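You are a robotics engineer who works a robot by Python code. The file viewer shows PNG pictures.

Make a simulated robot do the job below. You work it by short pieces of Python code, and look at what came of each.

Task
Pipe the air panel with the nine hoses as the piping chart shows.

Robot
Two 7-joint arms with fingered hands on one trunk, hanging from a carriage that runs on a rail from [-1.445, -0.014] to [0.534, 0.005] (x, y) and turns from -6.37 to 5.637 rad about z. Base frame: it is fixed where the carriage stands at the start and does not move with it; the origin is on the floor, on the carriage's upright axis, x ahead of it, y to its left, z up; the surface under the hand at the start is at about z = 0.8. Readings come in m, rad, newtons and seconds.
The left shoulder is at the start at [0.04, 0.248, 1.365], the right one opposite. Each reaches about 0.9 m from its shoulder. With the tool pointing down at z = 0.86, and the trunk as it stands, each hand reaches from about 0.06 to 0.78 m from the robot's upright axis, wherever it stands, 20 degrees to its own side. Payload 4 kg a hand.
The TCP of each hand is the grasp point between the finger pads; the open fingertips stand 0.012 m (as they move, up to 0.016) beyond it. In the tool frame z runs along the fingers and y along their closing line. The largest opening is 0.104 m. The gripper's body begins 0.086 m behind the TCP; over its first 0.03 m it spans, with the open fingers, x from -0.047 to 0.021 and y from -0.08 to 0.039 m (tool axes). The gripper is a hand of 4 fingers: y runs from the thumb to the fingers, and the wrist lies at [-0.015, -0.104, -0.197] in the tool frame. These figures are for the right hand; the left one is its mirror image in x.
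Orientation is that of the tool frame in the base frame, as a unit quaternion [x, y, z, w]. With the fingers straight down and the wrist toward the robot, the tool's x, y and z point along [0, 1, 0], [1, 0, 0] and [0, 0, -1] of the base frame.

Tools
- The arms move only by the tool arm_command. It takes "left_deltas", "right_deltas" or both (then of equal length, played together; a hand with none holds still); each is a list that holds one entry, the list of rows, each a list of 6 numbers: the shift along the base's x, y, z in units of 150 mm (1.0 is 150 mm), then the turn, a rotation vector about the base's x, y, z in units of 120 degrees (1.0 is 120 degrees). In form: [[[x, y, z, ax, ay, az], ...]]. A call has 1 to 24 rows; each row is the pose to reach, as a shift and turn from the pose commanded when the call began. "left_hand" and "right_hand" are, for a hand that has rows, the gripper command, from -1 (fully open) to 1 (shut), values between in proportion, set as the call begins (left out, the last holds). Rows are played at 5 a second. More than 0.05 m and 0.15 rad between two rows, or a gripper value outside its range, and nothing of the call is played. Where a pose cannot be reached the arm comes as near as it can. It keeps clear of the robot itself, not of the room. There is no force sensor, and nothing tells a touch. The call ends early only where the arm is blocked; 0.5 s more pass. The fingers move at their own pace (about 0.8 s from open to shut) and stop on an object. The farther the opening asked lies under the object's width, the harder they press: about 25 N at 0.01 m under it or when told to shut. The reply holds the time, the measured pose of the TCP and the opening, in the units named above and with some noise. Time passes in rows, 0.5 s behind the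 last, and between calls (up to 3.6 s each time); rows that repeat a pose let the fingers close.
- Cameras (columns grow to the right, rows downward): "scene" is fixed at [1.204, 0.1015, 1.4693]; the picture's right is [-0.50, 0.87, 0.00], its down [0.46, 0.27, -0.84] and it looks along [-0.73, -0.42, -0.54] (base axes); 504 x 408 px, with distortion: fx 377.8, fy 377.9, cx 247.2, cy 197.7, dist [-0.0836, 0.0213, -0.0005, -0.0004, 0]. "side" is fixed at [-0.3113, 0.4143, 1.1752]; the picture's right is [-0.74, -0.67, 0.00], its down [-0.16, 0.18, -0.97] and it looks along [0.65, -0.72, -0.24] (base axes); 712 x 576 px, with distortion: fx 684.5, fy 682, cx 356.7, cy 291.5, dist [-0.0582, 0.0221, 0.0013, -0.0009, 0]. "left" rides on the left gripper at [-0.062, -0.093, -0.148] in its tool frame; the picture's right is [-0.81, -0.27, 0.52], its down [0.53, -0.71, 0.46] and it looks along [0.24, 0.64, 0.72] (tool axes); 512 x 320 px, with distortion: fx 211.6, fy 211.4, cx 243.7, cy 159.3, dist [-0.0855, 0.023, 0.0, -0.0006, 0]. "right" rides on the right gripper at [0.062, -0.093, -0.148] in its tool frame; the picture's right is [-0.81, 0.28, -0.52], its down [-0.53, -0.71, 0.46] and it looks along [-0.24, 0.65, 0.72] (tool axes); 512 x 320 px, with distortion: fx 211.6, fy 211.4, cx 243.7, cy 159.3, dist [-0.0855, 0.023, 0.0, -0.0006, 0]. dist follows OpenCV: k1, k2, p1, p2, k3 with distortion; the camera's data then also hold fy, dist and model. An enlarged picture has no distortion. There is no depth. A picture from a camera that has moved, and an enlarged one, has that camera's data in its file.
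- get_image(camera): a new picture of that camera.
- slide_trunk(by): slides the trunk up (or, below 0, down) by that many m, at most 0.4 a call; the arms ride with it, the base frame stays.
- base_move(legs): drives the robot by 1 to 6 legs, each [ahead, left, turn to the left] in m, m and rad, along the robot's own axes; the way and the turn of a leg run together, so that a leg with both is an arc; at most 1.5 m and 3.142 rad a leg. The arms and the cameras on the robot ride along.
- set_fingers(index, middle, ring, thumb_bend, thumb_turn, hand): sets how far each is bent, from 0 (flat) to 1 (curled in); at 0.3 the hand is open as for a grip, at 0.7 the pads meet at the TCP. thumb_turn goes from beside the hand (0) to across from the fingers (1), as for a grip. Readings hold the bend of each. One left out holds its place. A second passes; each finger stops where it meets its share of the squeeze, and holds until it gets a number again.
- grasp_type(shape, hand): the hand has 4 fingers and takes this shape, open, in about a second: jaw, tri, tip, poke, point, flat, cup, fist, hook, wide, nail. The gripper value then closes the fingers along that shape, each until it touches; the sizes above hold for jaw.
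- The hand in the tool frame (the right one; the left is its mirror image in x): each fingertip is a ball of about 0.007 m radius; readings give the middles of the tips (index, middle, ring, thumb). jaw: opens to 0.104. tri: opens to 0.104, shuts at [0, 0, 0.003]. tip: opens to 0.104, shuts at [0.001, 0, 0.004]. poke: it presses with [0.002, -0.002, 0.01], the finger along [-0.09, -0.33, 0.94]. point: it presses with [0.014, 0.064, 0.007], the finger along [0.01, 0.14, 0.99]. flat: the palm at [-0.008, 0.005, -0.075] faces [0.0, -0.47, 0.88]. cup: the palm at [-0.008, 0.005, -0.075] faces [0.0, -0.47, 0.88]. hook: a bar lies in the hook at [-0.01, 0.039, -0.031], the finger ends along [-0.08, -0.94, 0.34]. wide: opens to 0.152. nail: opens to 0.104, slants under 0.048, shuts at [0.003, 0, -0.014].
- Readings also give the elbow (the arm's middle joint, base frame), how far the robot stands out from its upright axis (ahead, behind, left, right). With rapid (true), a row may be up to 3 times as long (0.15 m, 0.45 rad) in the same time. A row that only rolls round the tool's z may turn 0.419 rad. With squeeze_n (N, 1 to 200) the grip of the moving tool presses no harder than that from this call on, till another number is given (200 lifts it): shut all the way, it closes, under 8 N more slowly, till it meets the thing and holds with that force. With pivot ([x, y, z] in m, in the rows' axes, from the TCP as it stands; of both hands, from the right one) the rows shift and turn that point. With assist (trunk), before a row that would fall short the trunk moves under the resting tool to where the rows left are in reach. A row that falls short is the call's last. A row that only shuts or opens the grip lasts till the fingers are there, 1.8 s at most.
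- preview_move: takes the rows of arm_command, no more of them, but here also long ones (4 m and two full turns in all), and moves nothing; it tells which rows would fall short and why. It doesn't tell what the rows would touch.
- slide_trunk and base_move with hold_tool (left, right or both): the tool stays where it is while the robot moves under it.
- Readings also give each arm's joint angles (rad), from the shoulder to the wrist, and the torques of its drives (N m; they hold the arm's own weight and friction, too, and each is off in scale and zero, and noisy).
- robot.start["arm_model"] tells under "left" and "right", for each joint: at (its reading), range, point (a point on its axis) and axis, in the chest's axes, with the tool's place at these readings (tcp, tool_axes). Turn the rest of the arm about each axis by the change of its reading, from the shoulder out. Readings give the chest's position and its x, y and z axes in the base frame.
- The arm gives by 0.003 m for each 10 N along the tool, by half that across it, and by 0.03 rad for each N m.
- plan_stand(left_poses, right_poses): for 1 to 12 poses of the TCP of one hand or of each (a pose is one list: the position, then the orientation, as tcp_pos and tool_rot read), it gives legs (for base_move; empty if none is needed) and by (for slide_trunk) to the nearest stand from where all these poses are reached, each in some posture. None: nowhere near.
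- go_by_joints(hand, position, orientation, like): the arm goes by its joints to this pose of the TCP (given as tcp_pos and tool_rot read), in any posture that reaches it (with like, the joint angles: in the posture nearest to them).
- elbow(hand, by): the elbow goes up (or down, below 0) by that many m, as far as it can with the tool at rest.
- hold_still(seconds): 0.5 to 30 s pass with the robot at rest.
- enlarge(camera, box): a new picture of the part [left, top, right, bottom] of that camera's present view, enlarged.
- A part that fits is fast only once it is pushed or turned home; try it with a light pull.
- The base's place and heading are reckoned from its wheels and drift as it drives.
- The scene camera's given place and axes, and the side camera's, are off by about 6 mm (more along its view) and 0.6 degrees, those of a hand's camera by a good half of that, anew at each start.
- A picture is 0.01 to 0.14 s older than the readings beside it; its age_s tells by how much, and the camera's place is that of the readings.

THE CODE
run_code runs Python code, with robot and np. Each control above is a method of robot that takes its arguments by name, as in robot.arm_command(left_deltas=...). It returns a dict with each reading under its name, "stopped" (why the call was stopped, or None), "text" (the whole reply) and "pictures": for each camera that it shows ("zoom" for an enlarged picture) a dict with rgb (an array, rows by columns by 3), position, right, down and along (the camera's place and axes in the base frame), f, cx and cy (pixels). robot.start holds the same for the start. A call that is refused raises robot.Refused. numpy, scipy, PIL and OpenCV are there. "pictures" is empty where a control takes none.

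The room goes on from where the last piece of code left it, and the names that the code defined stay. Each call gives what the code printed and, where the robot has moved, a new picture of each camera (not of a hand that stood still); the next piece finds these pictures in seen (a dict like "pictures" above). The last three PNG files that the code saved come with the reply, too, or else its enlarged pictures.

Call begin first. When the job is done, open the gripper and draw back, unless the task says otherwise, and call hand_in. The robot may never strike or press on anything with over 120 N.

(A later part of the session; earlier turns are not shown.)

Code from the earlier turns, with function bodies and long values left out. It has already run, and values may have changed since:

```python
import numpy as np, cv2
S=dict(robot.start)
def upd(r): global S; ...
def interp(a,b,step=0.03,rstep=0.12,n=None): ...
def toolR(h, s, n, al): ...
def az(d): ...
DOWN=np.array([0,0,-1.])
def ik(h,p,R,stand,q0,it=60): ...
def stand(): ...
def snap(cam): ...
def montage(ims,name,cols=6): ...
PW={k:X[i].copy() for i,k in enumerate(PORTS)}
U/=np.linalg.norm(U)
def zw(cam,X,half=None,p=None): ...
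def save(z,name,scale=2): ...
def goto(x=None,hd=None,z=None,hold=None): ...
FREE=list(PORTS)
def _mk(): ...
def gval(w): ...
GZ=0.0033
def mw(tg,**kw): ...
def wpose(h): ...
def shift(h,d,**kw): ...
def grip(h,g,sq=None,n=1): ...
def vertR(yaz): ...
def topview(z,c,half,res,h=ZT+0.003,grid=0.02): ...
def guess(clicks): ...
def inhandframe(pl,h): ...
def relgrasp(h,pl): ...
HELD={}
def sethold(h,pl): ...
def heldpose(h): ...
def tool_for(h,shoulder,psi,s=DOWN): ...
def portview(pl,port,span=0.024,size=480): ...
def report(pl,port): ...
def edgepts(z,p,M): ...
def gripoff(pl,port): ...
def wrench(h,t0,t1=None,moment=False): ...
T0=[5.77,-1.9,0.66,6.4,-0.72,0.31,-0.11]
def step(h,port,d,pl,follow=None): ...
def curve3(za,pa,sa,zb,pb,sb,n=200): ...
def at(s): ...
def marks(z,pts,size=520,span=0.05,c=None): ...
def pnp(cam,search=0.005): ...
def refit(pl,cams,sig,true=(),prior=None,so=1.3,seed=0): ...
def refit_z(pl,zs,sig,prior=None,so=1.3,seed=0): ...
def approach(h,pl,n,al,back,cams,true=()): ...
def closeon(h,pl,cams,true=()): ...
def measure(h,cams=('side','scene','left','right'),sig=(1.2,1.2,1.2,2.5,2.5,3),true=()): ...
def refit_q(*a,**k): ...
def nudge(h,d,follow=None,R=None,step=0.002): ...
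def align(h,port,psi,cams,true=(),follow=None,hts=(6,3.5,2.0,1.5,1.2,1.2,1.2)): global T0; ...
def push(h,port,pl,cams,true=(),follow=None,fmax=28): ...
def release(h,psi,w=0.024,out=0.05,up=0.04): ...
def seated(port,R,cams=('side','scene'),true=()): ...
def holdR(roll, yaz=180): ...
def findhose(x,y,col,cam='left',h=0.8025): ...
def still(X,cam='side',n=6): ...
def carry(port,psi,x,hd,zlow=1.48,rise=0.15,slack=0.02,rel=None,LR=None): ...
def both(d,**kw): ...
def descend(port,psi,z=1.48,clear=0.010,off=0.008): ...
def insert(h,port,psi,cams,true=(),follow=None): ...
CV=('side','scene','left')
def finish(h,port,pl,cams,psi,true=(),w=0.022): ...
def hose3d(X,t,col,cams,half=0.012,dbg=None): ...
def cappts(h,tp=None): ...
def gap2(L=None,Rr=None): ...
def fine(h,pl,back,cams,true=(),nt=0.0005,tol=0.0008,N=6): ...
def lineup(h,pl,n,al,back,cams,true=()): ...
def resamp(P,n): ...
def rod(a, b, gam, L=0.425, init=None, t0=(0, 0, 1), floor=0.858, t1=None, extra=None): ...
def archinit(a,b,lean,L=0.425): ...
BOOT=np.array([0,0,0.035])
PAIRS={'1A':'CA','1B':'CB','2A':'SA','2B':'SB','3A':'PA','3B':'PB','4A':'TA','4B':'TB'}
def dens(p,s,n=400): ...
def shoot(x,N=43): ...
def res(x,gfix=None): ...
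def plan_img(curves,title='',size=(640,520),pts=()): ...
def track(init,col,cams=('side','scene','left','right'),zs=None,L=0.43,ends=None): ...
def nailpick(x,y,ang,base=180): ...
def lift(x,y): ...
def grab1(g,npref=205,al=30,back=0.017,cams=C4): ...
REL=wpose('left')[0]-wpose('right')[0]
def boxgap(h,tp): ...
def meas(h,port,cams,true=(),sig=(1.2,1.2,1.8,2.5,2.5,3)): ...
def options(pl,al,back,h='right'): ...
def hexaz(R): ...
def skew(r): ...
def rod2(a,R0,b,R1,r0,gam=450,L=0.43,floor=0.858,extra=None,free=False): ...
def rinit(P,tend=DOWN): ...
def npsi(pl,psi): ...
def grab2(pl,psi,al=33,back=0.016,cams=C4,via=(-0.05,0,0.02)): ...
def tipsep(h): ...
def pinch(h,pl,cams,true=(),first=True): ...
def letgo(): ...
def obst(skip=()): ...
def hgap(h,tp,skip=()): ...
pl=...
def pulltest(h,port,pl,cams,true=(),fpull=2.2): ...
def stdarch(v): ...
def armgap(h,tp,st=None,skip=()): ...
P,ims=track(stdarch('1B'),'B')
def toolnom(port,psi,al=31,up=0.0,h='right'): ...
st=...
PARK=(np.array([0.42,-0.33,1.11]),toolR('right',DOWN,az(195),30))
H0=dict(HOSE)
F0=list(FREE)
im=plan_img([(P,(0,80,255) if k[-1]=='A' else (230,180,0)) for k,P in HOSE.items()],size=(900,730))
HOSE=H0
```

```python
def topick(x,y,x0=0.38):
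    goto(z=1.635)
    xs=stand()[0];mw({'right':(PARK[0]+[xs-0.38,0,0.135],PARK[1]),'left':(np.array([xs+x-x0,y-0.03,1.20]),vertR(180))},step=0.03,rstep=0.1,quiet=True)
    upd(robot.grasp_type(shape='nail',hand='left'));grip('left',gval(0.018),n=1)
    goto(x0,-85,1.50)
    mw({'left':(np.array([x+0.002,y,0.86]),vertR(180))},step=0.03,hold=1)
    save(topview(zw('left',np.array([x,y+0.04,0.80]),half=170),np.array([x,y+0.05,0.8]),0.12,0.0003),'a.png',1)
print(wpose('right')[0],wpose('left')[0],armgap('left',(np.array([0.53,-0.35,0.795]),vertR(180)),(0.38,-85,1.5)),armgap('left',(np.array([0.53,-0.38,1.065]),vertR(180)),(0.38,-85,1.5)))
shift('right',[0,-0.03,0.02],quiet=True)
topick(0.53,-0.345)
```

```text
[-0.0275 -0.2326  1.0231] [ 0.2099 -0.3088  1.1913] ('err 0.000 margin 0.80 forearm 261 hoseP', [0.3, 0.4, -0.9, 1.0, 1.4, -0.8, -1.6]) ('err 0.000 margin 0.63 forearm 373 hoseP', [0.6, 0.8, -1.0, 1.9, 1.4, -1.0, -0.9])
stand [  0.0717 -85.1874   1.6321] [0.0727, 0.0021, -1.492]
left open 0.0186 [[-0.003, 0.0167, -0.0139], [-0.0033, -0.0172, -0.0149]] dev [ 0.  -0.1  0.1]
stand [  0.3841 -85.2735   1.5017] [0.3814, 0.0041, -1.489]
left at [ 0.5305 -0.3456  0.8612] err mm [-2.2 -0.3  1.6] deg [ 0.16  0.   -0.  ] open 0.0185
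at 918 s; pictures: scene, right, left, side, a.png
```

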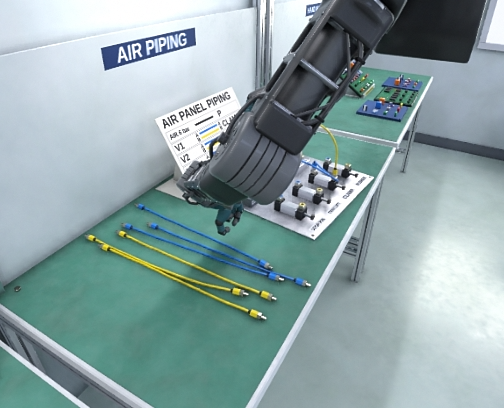

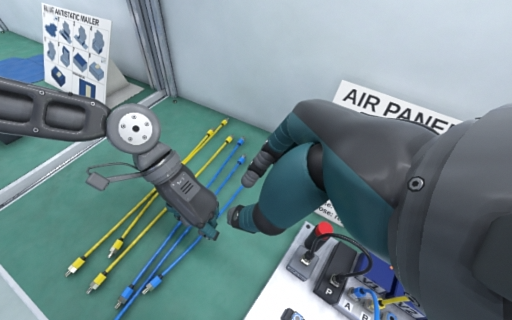

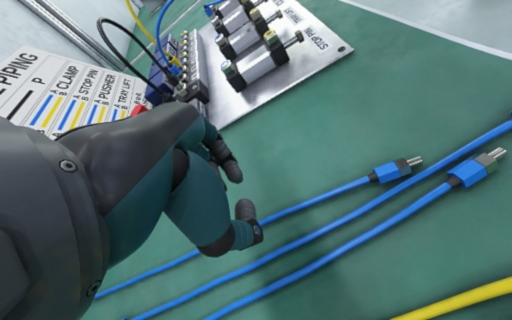

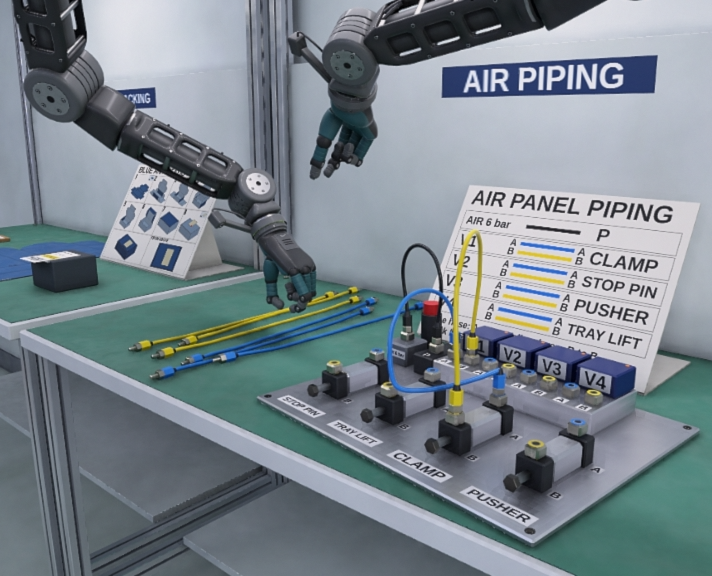

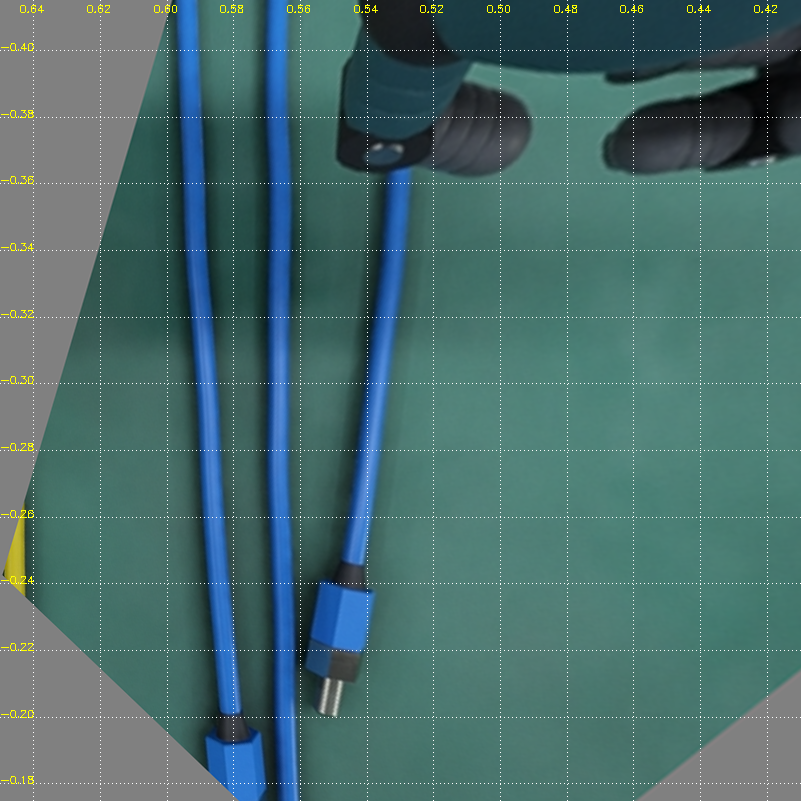

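```python
x,ang=findhose(0.532,-0.348,'A')
nailpick(x,-0.348,ang)
for p,R in [((0.54,-0.39,0.96),holdR(5,183)),((0.56,-0.43,1.10),holdR(12,182)),((0.58,-0.36,1.22),holdR(15)),((0.60,-0.28,1.24),holdR(15))]: print(gap2((np.array(p),R)),armgap('left',(p,R)))
```

```text
hose x 0.5324 dir 5.1 n 21
left at [ 0.5319 -0.3495  0.7994] err mm [-0.6  1.4 -0.4] deg [0.18 0.32 0.14] open 0.0185
z 0.7973 lag -0.1 [ 0.3 -0.4 -0.2]
z 0.7941 lag -1.3 [ 0.3 -0.2  1.4]
z 0.7937 lag 0.3 [0.3 0.4 3.5]
left open 0.0001 [[-0.0049, 0.0029, -0.0144], [-0.0024, -0.0128, -0.0152]] dev [ 0.1  0.6 -0.2]
left at [ 0.5327 -0.3501  0.8531] err mm [ 0.   0.7 -0.4] deg [-0.    0.   -0.16] open 0.0001
[-0.0056, 0.0041, -0.0134] [-0.0039, -0.0123, -0.0152]
0.09635589629236224 ('err 0.000 margin 0.94 forearm 331 hoseP', [0.4, 0.7, -0.9, 1.6, 1.4, -1.0, -1.2])
0.11959590835572913 ('err 0.000 margin 0.79 forearm 434 hoseP', [0.5, 0.8, -0.8, 1.7, 1.7, -1.1, -1.2])
0.1530354772229653 ('err 0.000 margin 0.41 forearm 528 hoseP', [0.3, 1.1, -0.5, 2.1, 1.8, -1.2, -1.0])
0.17679705584861394 ('err 0.000 margin 0.16 forearm 566 hoseP', [0.3, 1.5, -0.6, 2.4, 2.2, -0.9, -1.2])
at 926 s; pictures: scene, left, side, a.png
```

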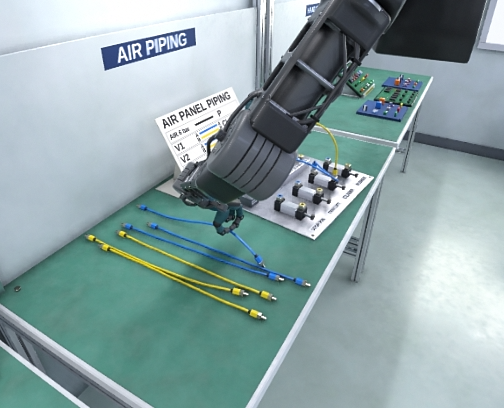

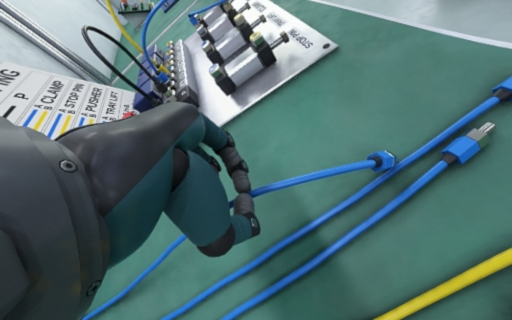

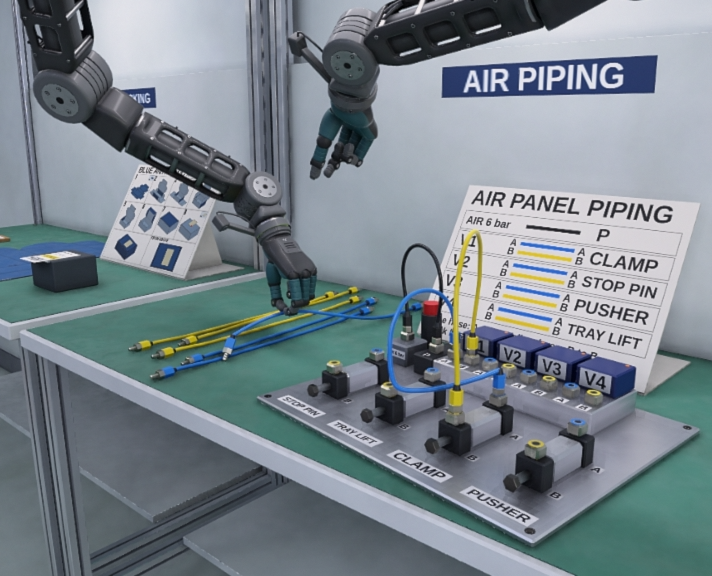

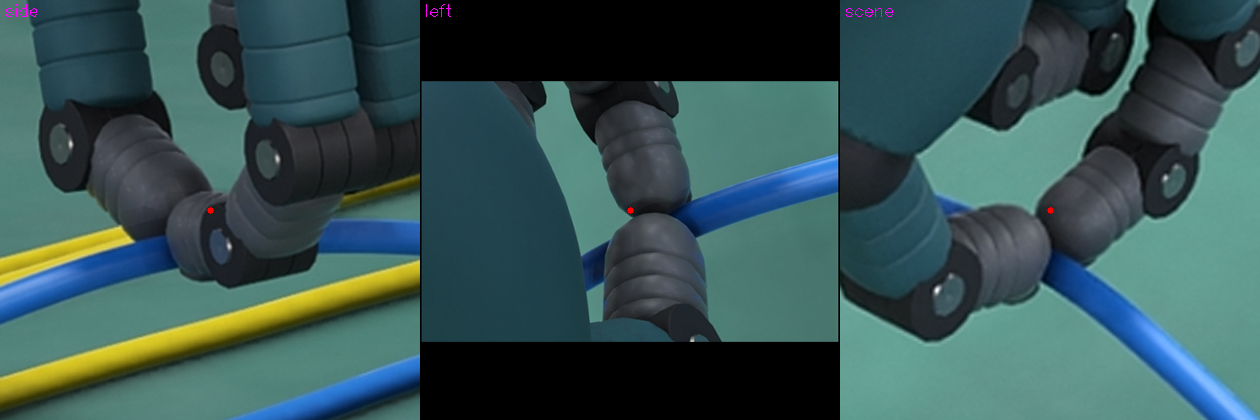

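```python
c=np.array([0.548,-0.25,0.825]);i1=[marks(zw(k,c),[c],span=0.04,size=420) for k in('side','left','scene')]
def lift(x,y):
    x0=stand()[0]
    for p,R in [((x+0.003,y-0.04,0.96),holdR(5,181)),((x*0.7+0.18,y-0.08,1.10),holdR(12,181)),((x*0.4+0.36,-0.35,1.22),holdR(15)),((x0+0.22,-0.29,1.24),holdR(15))]:
        if not mw({'left':(np.array(p),R)},step=0.010,rstep=0.04,quiet=True): return False
    upd(robot.hold_still(seconds=20));print(wpose('left')[0],S['left_fingertips'][0],S['left_fingertips'][3]);return True
lift(0.532,-0.348)
montage(i1,'a.png',3)
```

```text
[ 0.6045 -0.2908  1.2401] [-0.0056, 0.0041, -0.0134] [-0.0039, -0.0123, -0.0152]
at 958 s; pictures: scene, left, side, a.png
```

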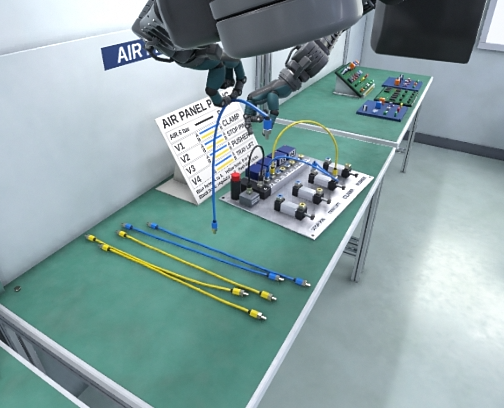

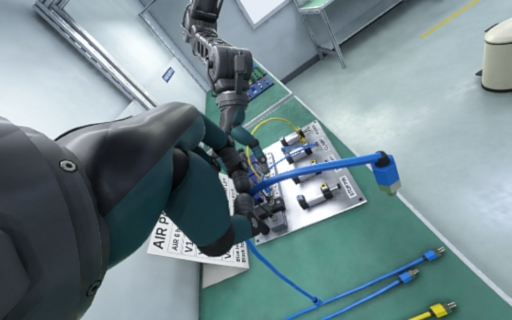

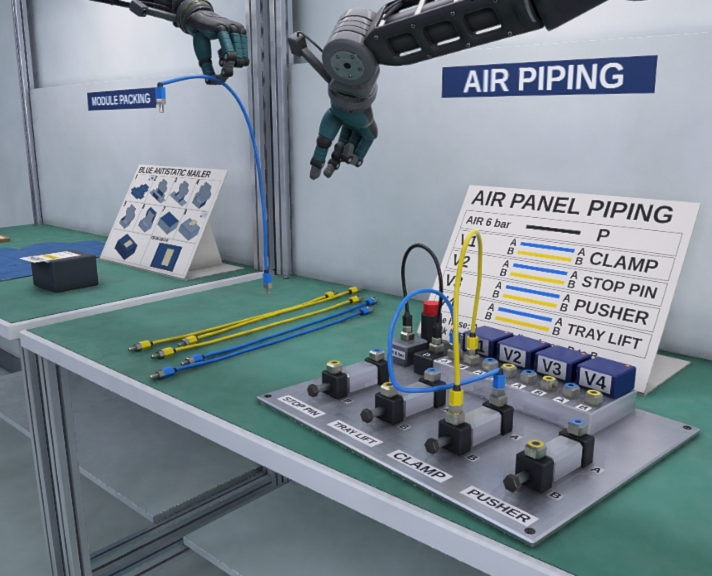

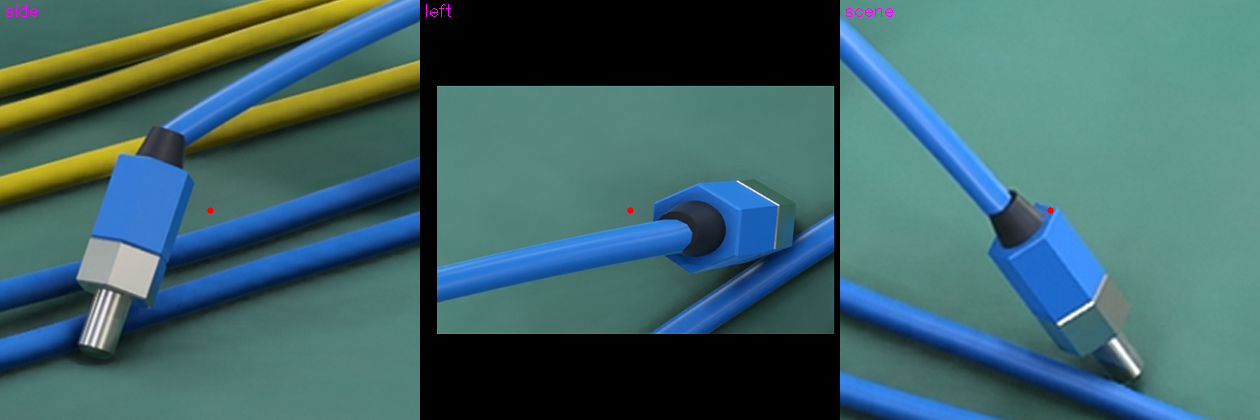

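```python
zr=snap('right');save(zr,'b.png',2)
g=guess({'side':((267,270),(268,294)),'scene':((214,219),(214,234)),'left':((314,298),(322,305))})
pl,ok=grab1(g)
```

```text
guess [ 0.5917 -0.3551  0.8823] [ 0.0443 -0.0367 -0.9983] 0.04509263502203522 [0.0007 0.0026 0.0022 0.0002 0.0019 0.002 ]
motion px 0
plug [ 0.5916 -0.3553  0.8949] axis [-0.0164 -0.047  -0.9988] [('side', 26.4, [-0.1, -0.0]), ('scene', 32.5, [0.1, -0.0]), ('right', 20.4, [0.7, 0.8]), ('left', 17.7, [0.0, -2.8])]
psi 208.00619396977743
right [ 0.37  0.12 -1.28  1.28  0.11 -0.51  1.09] err 0.0 margin 0.52 elbow [ 0.14 -0.18  1.2 ]
right at [ 0.5594 -0.3717  0.9168] err mm [-0.8  0.2  1.1] deg [ 0.06  0.01 -0.05] open 0.022
plug [ 0.5912 -0.3546  0.8947] axis [-0.0263 -0.0423 -0.9988] [('side', 26.3, [-0.1, -0.0]), ('scene', 32.1, [-0.1, 0.0]), ('right', 20.5, [0.3, 0.6]), ('left', 17.9, [-0.6, -2.6])]
plug [ 0.5911 -0.3547  0.8948] axis [-0.0137 -0.0329 -0.9994] [('side', 15.9, [-0.0, -0.0]), ('scene', 32.3, [-0.1, -0.0]), ('right', 22.4, [-1.5, 0.9]), ('left', 17.9, [0.0, -2.1])]
plug [ 0.5912 -0.3548  0.8947] axis [-0.0275 -0.0503 -0.9984] [('side', 12.7, [-0.0, 0.1]), ('scene', 33.6, [-0.1, 0.1]), ('right', 15.5, [-1.3, 0.6]), ('left', 18.1, [-0.2, -2.5])]
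pinch centre rel. shoulder: back 16.0 n 0.4 y -1.5 | alpha 31.1 skew 0.4 roll -0.2
right open 0.0032 [[0.001, 0.0119, 0.0048], [-0.0004, -0.0132, 0.0041]] dev [0.1 0.1 0. ]
right open 0.0038 [[0.001, 0.0119, 0.0048], [-0.0002, -0.0113, 0.003]] dev [0. 0. 0.]
right open 0.0032 [[0.0012, 0.011, 0.0049], [-0.0026, -0.0114, 0.0033]] dev [0. 0. 0.]
plug [ 0.5911 -0.3556  0.8942] axis [-0.0481 -0.0831 -0.9954] [('side', 10.1, [-0.0, -0.0]), ('scene', 18.4, [-0.0, -0.0]), ('right', 4.9, [-0.9, 0.6]), ('left', 7.1, [-0.7, -2.6])]
pinch centre rel. shoulder: back 15.3 n 0.9 y -1.9 | alpha 33.1 skew 1.5 roll 9.6
OK
at 971 s; pictures: scene, right, side, b.png, a.png
```

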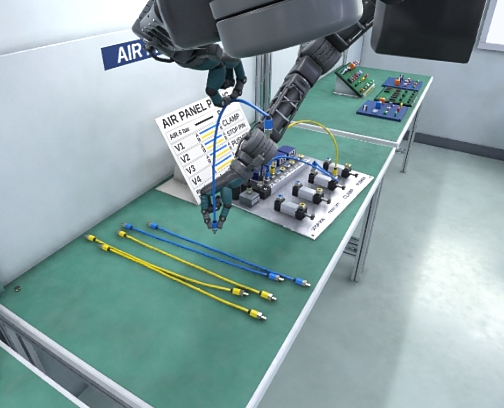

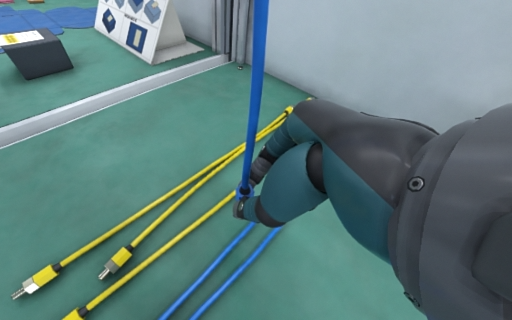

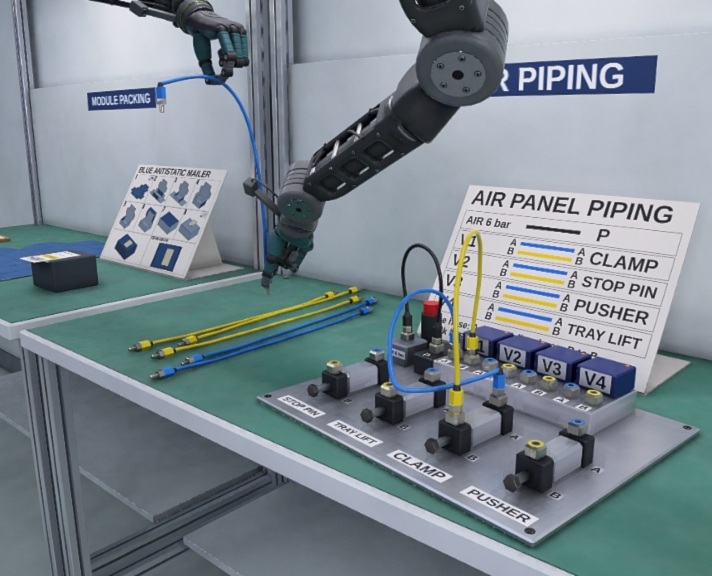

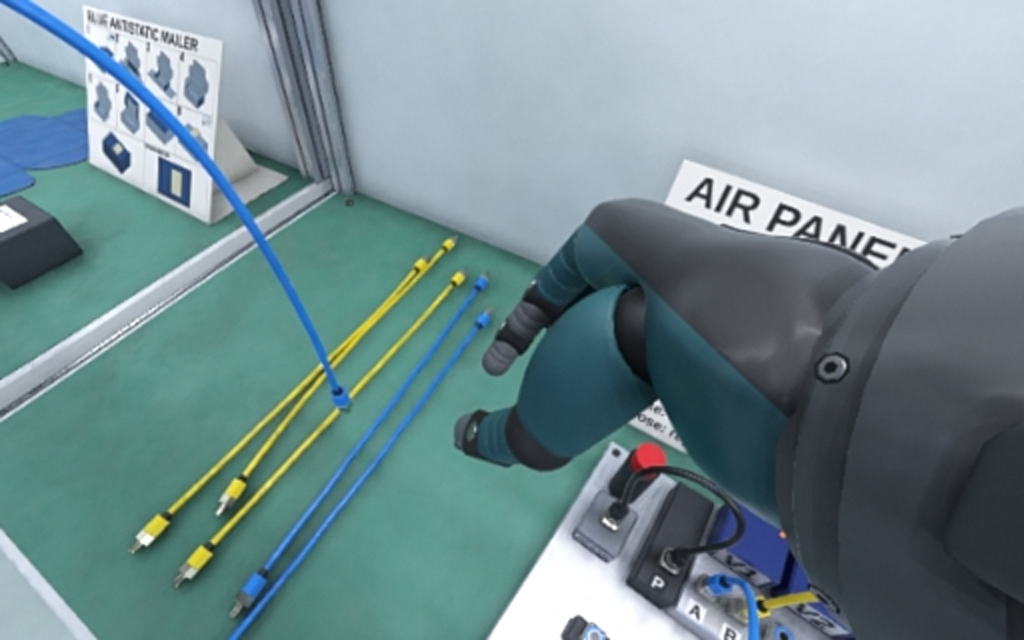

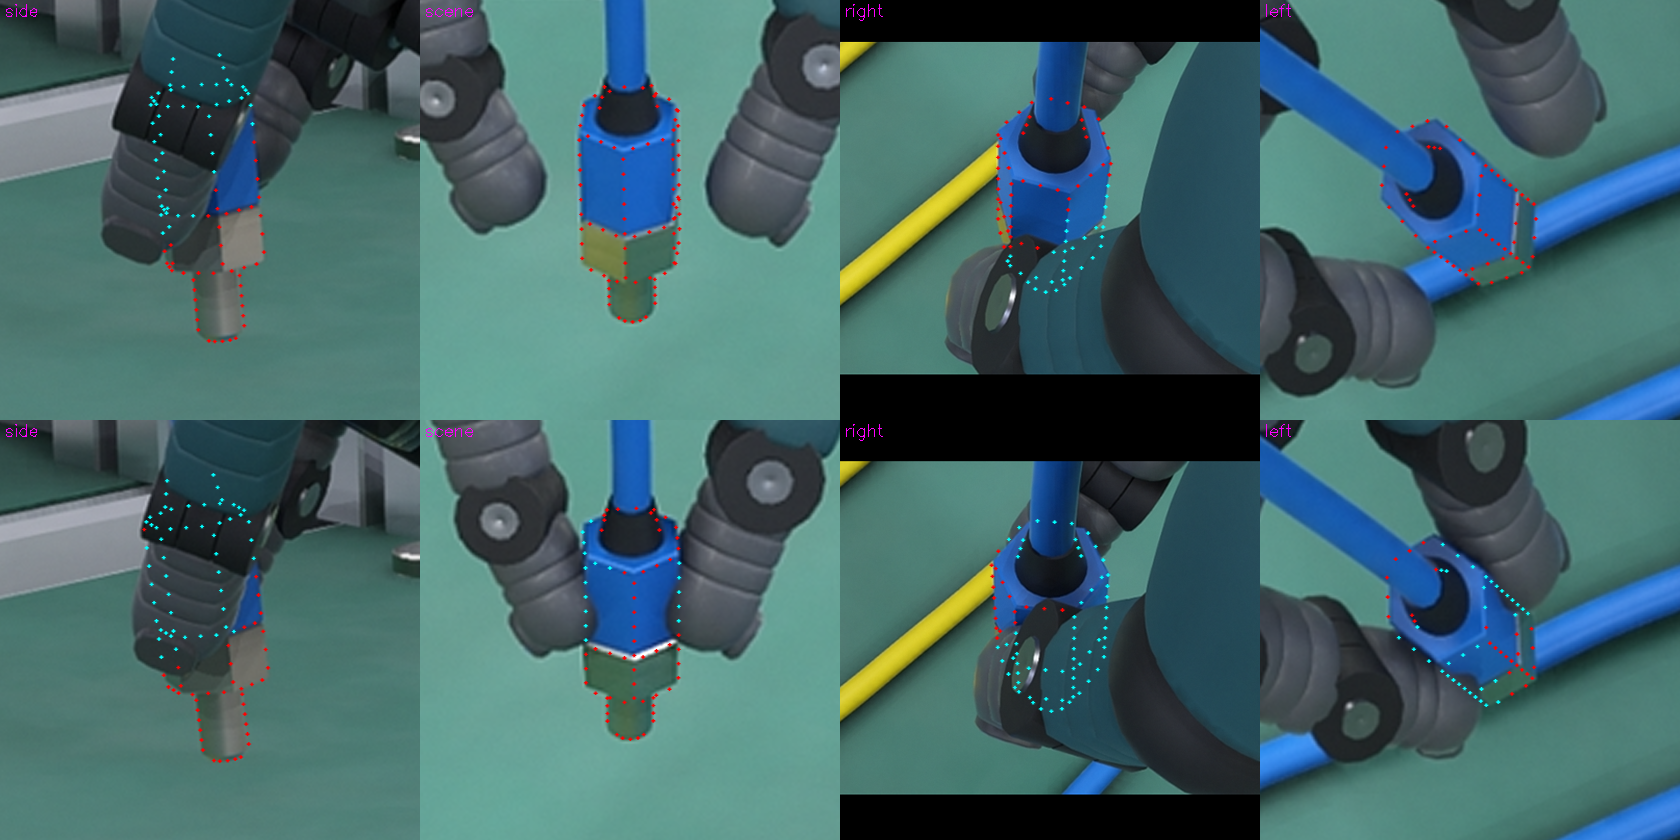

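```python
for i in range(4):
    upd(robot.hold_still(seconds=1.5));t=np.array(S['right_fingertips']);print(t[0],t[3],S['right_opening'],S['right_bend'])
pl=measure('right');relgrasp('right',pl);montage(pl[2],'a.png',4)
```

```text
[0.0012 0.011  0.0049] [ 0.0006 -0.0115  0.0028] 0.0029 [0.65, 1.0, 1.0, 0.68, 1.0]
[0.0012 0.011  0.0049] [ 0.0006 -0.0115  0.0028] 0.0029 [0.65, 1.0, 1.0, 0.68, 1.0]
[0.0012 0.011  0.0049] [ 0.0006 -0.0115  0.0028] 0.0029 [0.65, 1.0, 1.0, 0.68, 1.0]
[0.0012 0.011  0.0049] [-0.0002 -0.0109  0.0028] 0.0029 [0.66, 1.0, 1.0, 0.68, 1.0]
plug [ 0.5914 -0.3545  0.8944] axis [-0.0457 -0.0161 -0.9988] [('side', 11.8, [-0.0, -0.0]), ('scene', 20.6, [-0.0, -0.0]), ('left', 4.5, [-0.3, -1.4]), ('right', 4.3, [-1.5, 0.8])]
pinch centre rel. shoulder: back 16.0 n 0.7 y -0.4 | alpha 31.1 skew -1.8 roll 1.6
at 977 s; pictures: scene, side, a.png
```

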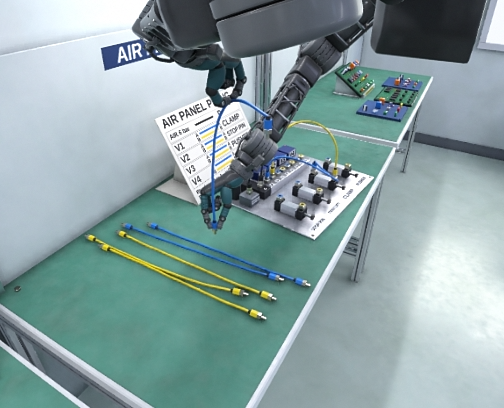

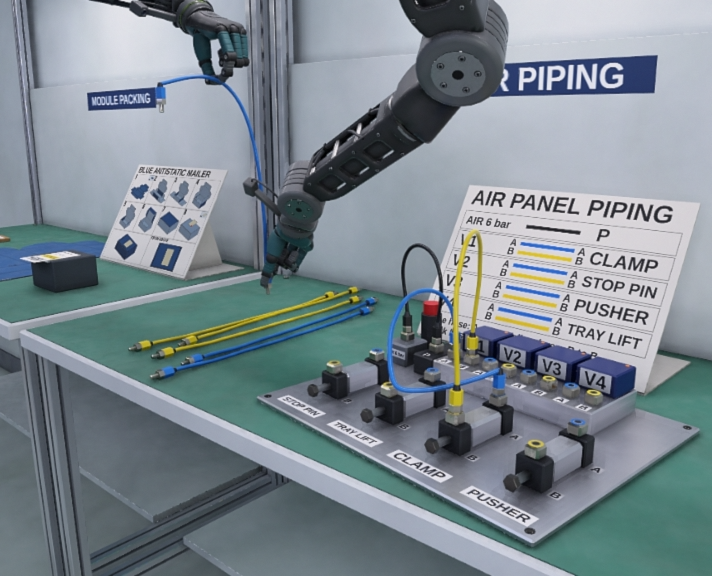

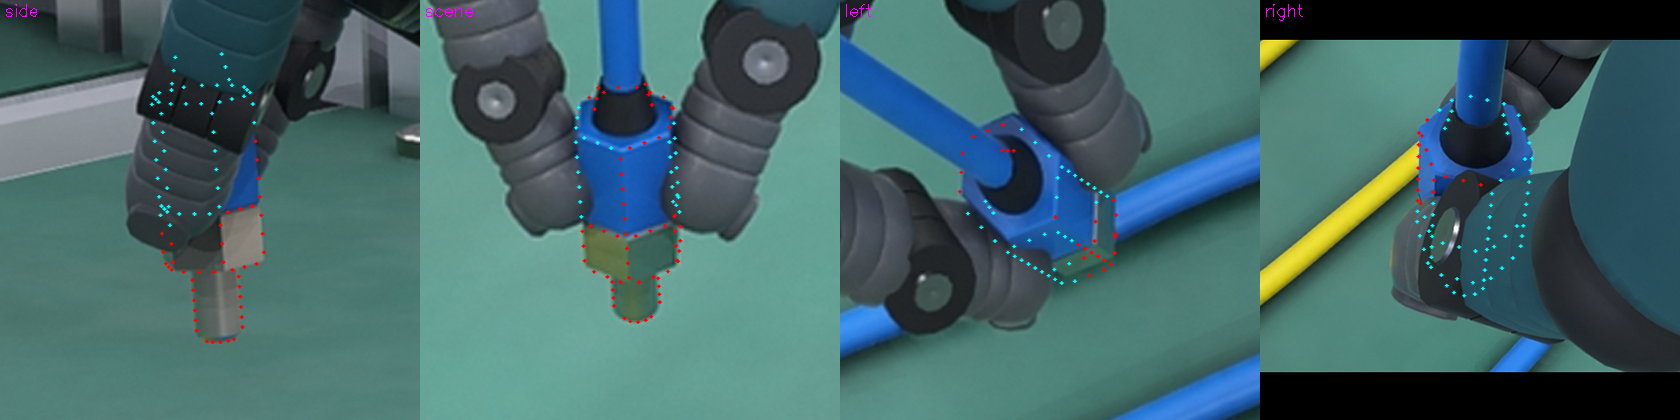

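```python
def pathgap(h,poses,skip=(),plug=True,n=6):
    best=(999,None);O,ro,nm=obst(skip)
    for k,(A,B) in enumerate(zip(poses[:-1],poses[1:])):
        for p,R in interp(A,B,n=n):
            P,r=cappts(h,(p,R))
            if plug:
                q=p+R.apply(HELD[h][0]);s=(R*HELD[h][1]).apply([0,0,1]);P=np.r_[P,q+np.array([0.008,-0.005,-0.02,-0.035])[:,None]*s];r=np.r_[r,0.004,0.008,0.008,0.004]
            D=np.linalg.norm(P[:,None]-O[None],axis=2)-r[:,None]-ro[None];i,j=np.unravel_index(D.argmin(),D.shape)
            if D[i,j]*1e3<best[0]: best=(round(float(D[i,j]*1e3)),nm[j],'part',int(i//7),'leg',k)
    return best
def carry2(port,psi,x,ztip=1.075,slack=0.025,yoff=-0.04,LR=None):
    global REL
    REL=wpose('left')[0]-wpose('right')[0]-[0,0,slack]
    shift('left',[0,0,-slack],step=0.01,quiet=True);goto(z=1.635)
    t=tool_for('right',PW[port]+[0,0,0.012],psi);pr=wpose('right')[0];ztool=ztip+(t[0][2]-PW[port][2]);xs=stand()[0]
    p=np.array([min(pr[0],xs+t[0][0]-x+0.05),t[0][1]+yoff,ztool])
    if not mw({'right':(p,t[1]),'left':(p+REL,wpose('left')[1] if LR is None else LR)},step=0.012,rstep=0.05,quiet=True): return False
    print('along',pathgap('right',[(p,t[1]),(p+[x-xs,0,0],t[1])],n=20));goto(x,-85)
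    p=np.r_[t[0][:2]-U[:2]*0.008,ztool];print('down',pathgap('right',[wpose('right'),(p,t[1]),(t[0]-U*0.008+[0,0,0.02],t[1]),t],n=10))
    return mw({'right':(p,t[1]),'left':(p+REL,wpose('left')[1])},step=0.012,rstep=0.05,hold=1)
def descend2(port,psi,z=1.48,clear=0.010,off=0.008):
    goto(z=z)
    t=tool_for('right',PW[port]+[0,0,0.012+clear+0.012],psi)
    mw({'right':(t[0]-U*off,t[1]),'left':(t[0]-U*off+REL,wpose('left')[1])},step=0.012,quiet=True)
    t=tool_for('right',PW[port]+[0,0,0.012+clear],psi)
    mw({'right':t,'left':(t[0]+REL,wpose('left')[1])},step=0.006,hold=1)
    pl=measure('right',sig=(2,2,2,3,3,4));report(pl,port);montage(portview(pl,port,size=420),'a.png',4);return pl
if carry2('2A',207,0.04): pl=descend2('2A',207)
```

```text
stand [  0.3827 -85.2735   1.6349] [0.3814, 0.0041, -1.489]
along (82, 'hoseP', 'part', 18, 'leg', 0)
stand [  0.0433 -85.4576   1.6343] [0.0427, 0.0014, -1.494]
down (12, 'plug1B', 'part', 0, 'leg', 2)
right at [ 0.1481 -0.3883  1.1049] err mm [ 0.8 -1.2 -0.3] deg [0.12 0.12 0.02] open 0.0029
left at [ 0.1627 -0.3251  1.4064] err mm [ 0.7 -0.6 -0.5] deg [0. 0. 0.] open 0.0001
stand [  0.0423 -85.4576   1.4792] [0.0448, 0.0038, -1.494]
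right at [ 0.1556 -0.3897  0.8926] err mm [ 0.4 -1.6 -0.9] deg [-0.44 -0.18  0.1 ] open 0.0038
left at [ 0.1698 -0.3275  1.1965] err mm [-0.1 -2.   1.3] deg [0. 0. 0.] open 0.0001
plug [ 0.1569 -0.3896  0.875 ] axis [ 0.002   0.0136 -0.9999] [('side', 17.0, [-0.1, 0.0]), ('scene', 16.8, [-0.1, -0.1]), ('left', 9.8, [-1.2, -3.0]), ('right', 4.1, [0.1, 1.2])]
== tip-port mm x -0.23 y -0.72 z 9.71 | tilt x 0.1 y 0.8 deg | shoulder gap 21.70
at 994 s; pictures: scene, right, left, side, a.png
```

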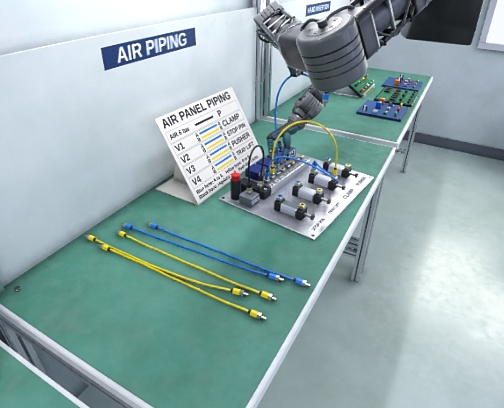

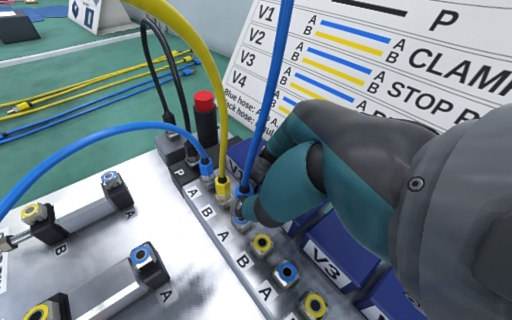

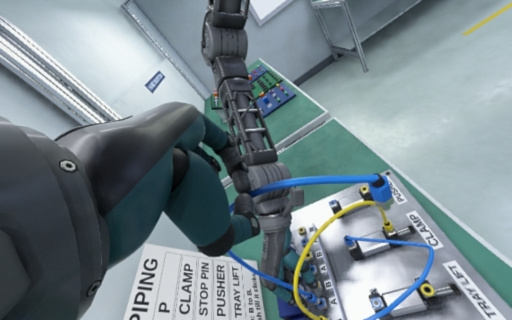

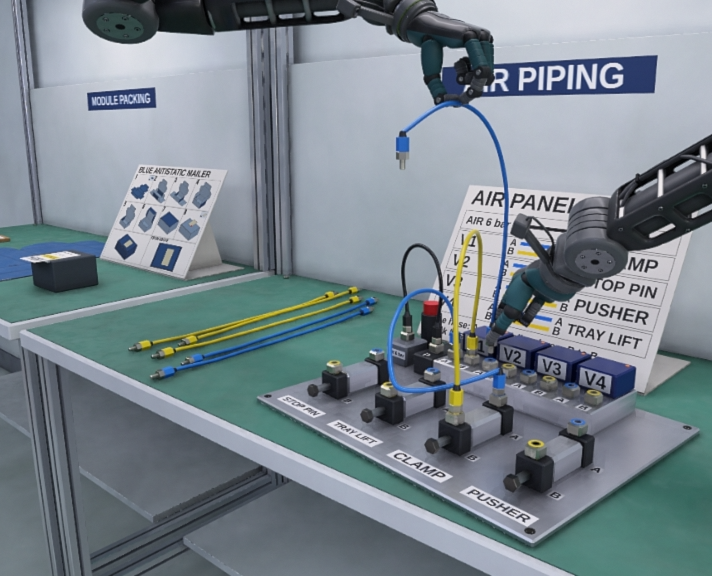

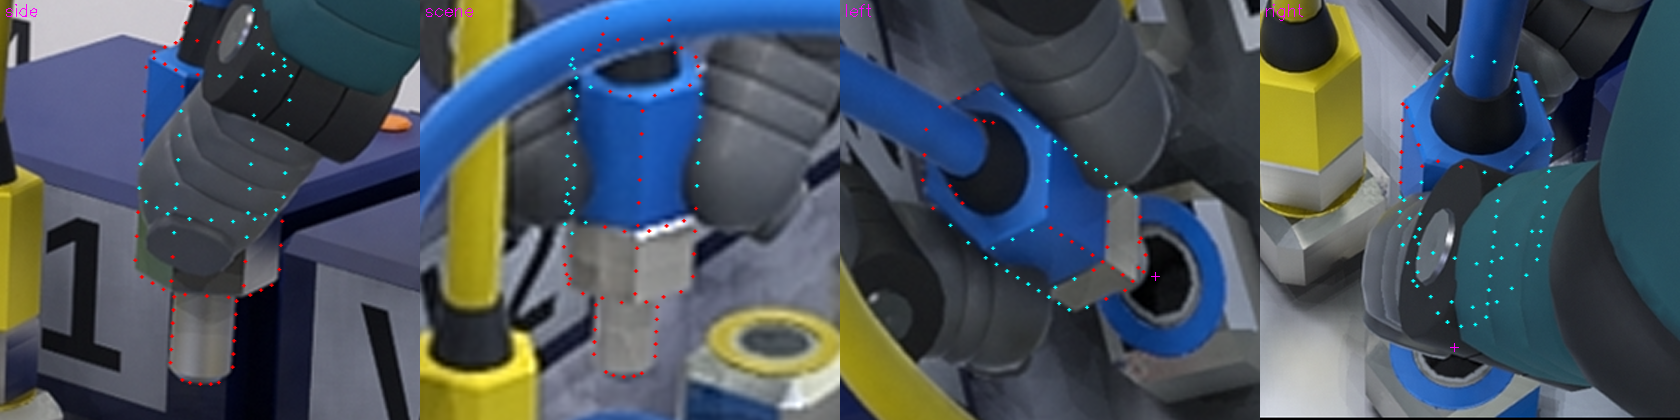

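```python
def valve(port,psi,cams=CV):
    pl,st,ims=insert('right',port,psi,cams,(),'left');print(st)
    if st=='held':
        pl=finish('right',port,pl,cams,psi)
        shift('right',az(195)*0.035+[0,0,0.03],step=0.012,quiet=True)
        shift('right',az(190)*0.04+[0,0,0.05],step=0.02,quiet=True)
        q=seated(port,pl[1],('side','scene','right'));ims+=[cv2.resize(i,(400,400)) for i in q[2][:3]]
    montage(ims,'a.png',3);return pl,st
pl,st=valve('2A',207)
```

```text
tip  0.25  0.23   5.67 tilt  1.0 -0.4  [('side', 15.4, [-0.0, 0.0]), ('scene', 17.9, [-0.0, -0.0]), ('left', 10.4, [1.1, -1.1])]
   tip  0.42 -0.25   4.55 tilt  0.3 -0.2  [('side', 15.9, [0.0, -0.0]), ('scene', 17.7, [0.0, -0.0]), ('left', 10.3, [0.1, 0.8])]
   tip -0.11  0.64   2.59 tilt  0.2 -0.6  [('side', 16.4, [-0.0, 0.0]), ('scene', 17.5, [-0.0, 0.0]), ('left', 9.9, [-0.2, -1.4])]
   tip  0.14  0.18   1.43 tilt -0.7  0.5  [('side', 14.7, [-0.0, 0.0]), ('scene', 17.3, [-0.0, -0.0]), ('left', 11.0, [0.6, -1.2])]
cmd [-0.1 -0.1 -3.4] moved [-0.8  0.5 -3.9] F [0.6 0.  0.4]   tip -0.20  0.26  -1.72 tilt -1.0 -0.2  [('side', 13.5, [-0.1, 0.0]), ('scene', 14.4, [-0.0, -0.0]), ('left', 8.8, [-0.4, -2.0])]
cmd [ 0.2 -0.2 -2.5] moved [-1.1 -1.2 -2.2] F [-1.1  0.9  4.7]   tip -0.22 -0.12  -3.59 tilt -0.9  0.7  [('side', 13.8, [-0.1, 0.0]), ('scene', 15.2, [0.0, -0.0]), ('left', 9.4, [-1.2, -1.9])]
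cmd [-0.2  0.3 -3. ] moved [ 0.9  0.6 -3. ] F [1.4 0.1 4.3]   tip -0.09  0.15  -5.98 tilt  0.2  0.7  [('side', 12.7, [0.0, -0.0]), ('scene', 16.1, [-0.0, 0.0]), ('left', 9.5, [1.1, -3.6])]
cmd [ 0.1  0.2 -3. ] moved [-0.7  0.2  0. ] F [-0.7  0.6  8.9]   tip -0.34 -0.13  -6.93 tilt -2.0 -0.1  [('side', 12.4, [-0.1, 0.0]), ('scene', 16.6, [-0.0, -0.0]), ('left', 9.2, [0.2, -1.5])]
cmd [-0.5  0.1 -3. ] moved [ 1.2 -0.5 -2.5] F [ 0.3  0.7 11. ]   tip -0.32  0.00  -8.11 tilt -2.6  0.6  [('side', 11.2, [-0.0, -0.0]), ('scene', 16.0, [-0.0, 0.0]), ('left', 9.6, [0.2, -1.3])]
cmd [-0.7  0.2 -3. ] moved [-1.5 -0.1 -3.4] F [-0.3  0.2 11.1]   tip -0.22 -0.05 -12.05 tilt -0.6  0.9  [('side', 11.9, [-0.1, 0.1]), ('scene', 14.7, [-0.0, -0.0]), ('left', 9.0, [0.2, -1.6])]
home
seat F [ 0.5  0.3 12.5]   tip -0.36  0.07 -12.50 tilt -0.8  0.5  [('side', 11.5, [-0.1, 0.0]), ('scene', 12.7, [-0.0, -0.0]), ('left', 7.7, [0.1, -1.5])]
up 5.9 F [ 0.7 -0.7  4.7]; up 2.8 F [ 5.2 -2.5 -3.6]; 
   tip -0.22  0.18 -11.52 tilt  0.8 -0.4  [('side', 12.1, [0.0, 0.0]), ('scene', 14.5, [0.0, 0.0]), ('left', 8.3, [0.4, -1.2])]
   tip -0.06 -0.22 -12.63 tilt  0.1 -0.6  [('side', 12.1, [-0.0, -0.0]), ('scene', 14.7, [-0.0, 0.0]), ('left', 7.5, [-1.3, -1.0])]
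reseat F [ 2.  -0.3  4.9] HELD
held
final F [0.2 0.2 8.5]   tip -0.35 -0.00 -11.79 tilt -1.4  0.7  [('side', 10.2, [-0.1, 0.1]), ('scene', 14.5, [-0.0, -0.1]), ('left', 7.3, [-0.8, -0.8])]
right open 0.0235 [[0.001, 0.019, 0.0047], [-0.0002, -0.019, 0.0032]] dev [ 1.4  1.6 -1.7]
2A gap -0.56 plug [ 0.157  -0.3888  0.8528] axis [-0.0104 -0.0211 -0.9997] [('side', 26.8, [0.0, -0.0]), ('scene', 25.6, [0.0, 0.0]), ('right', 21.1, [0.1, 0.2])]
at 1020 s; pictures: scene, right, left, side, a.png
```

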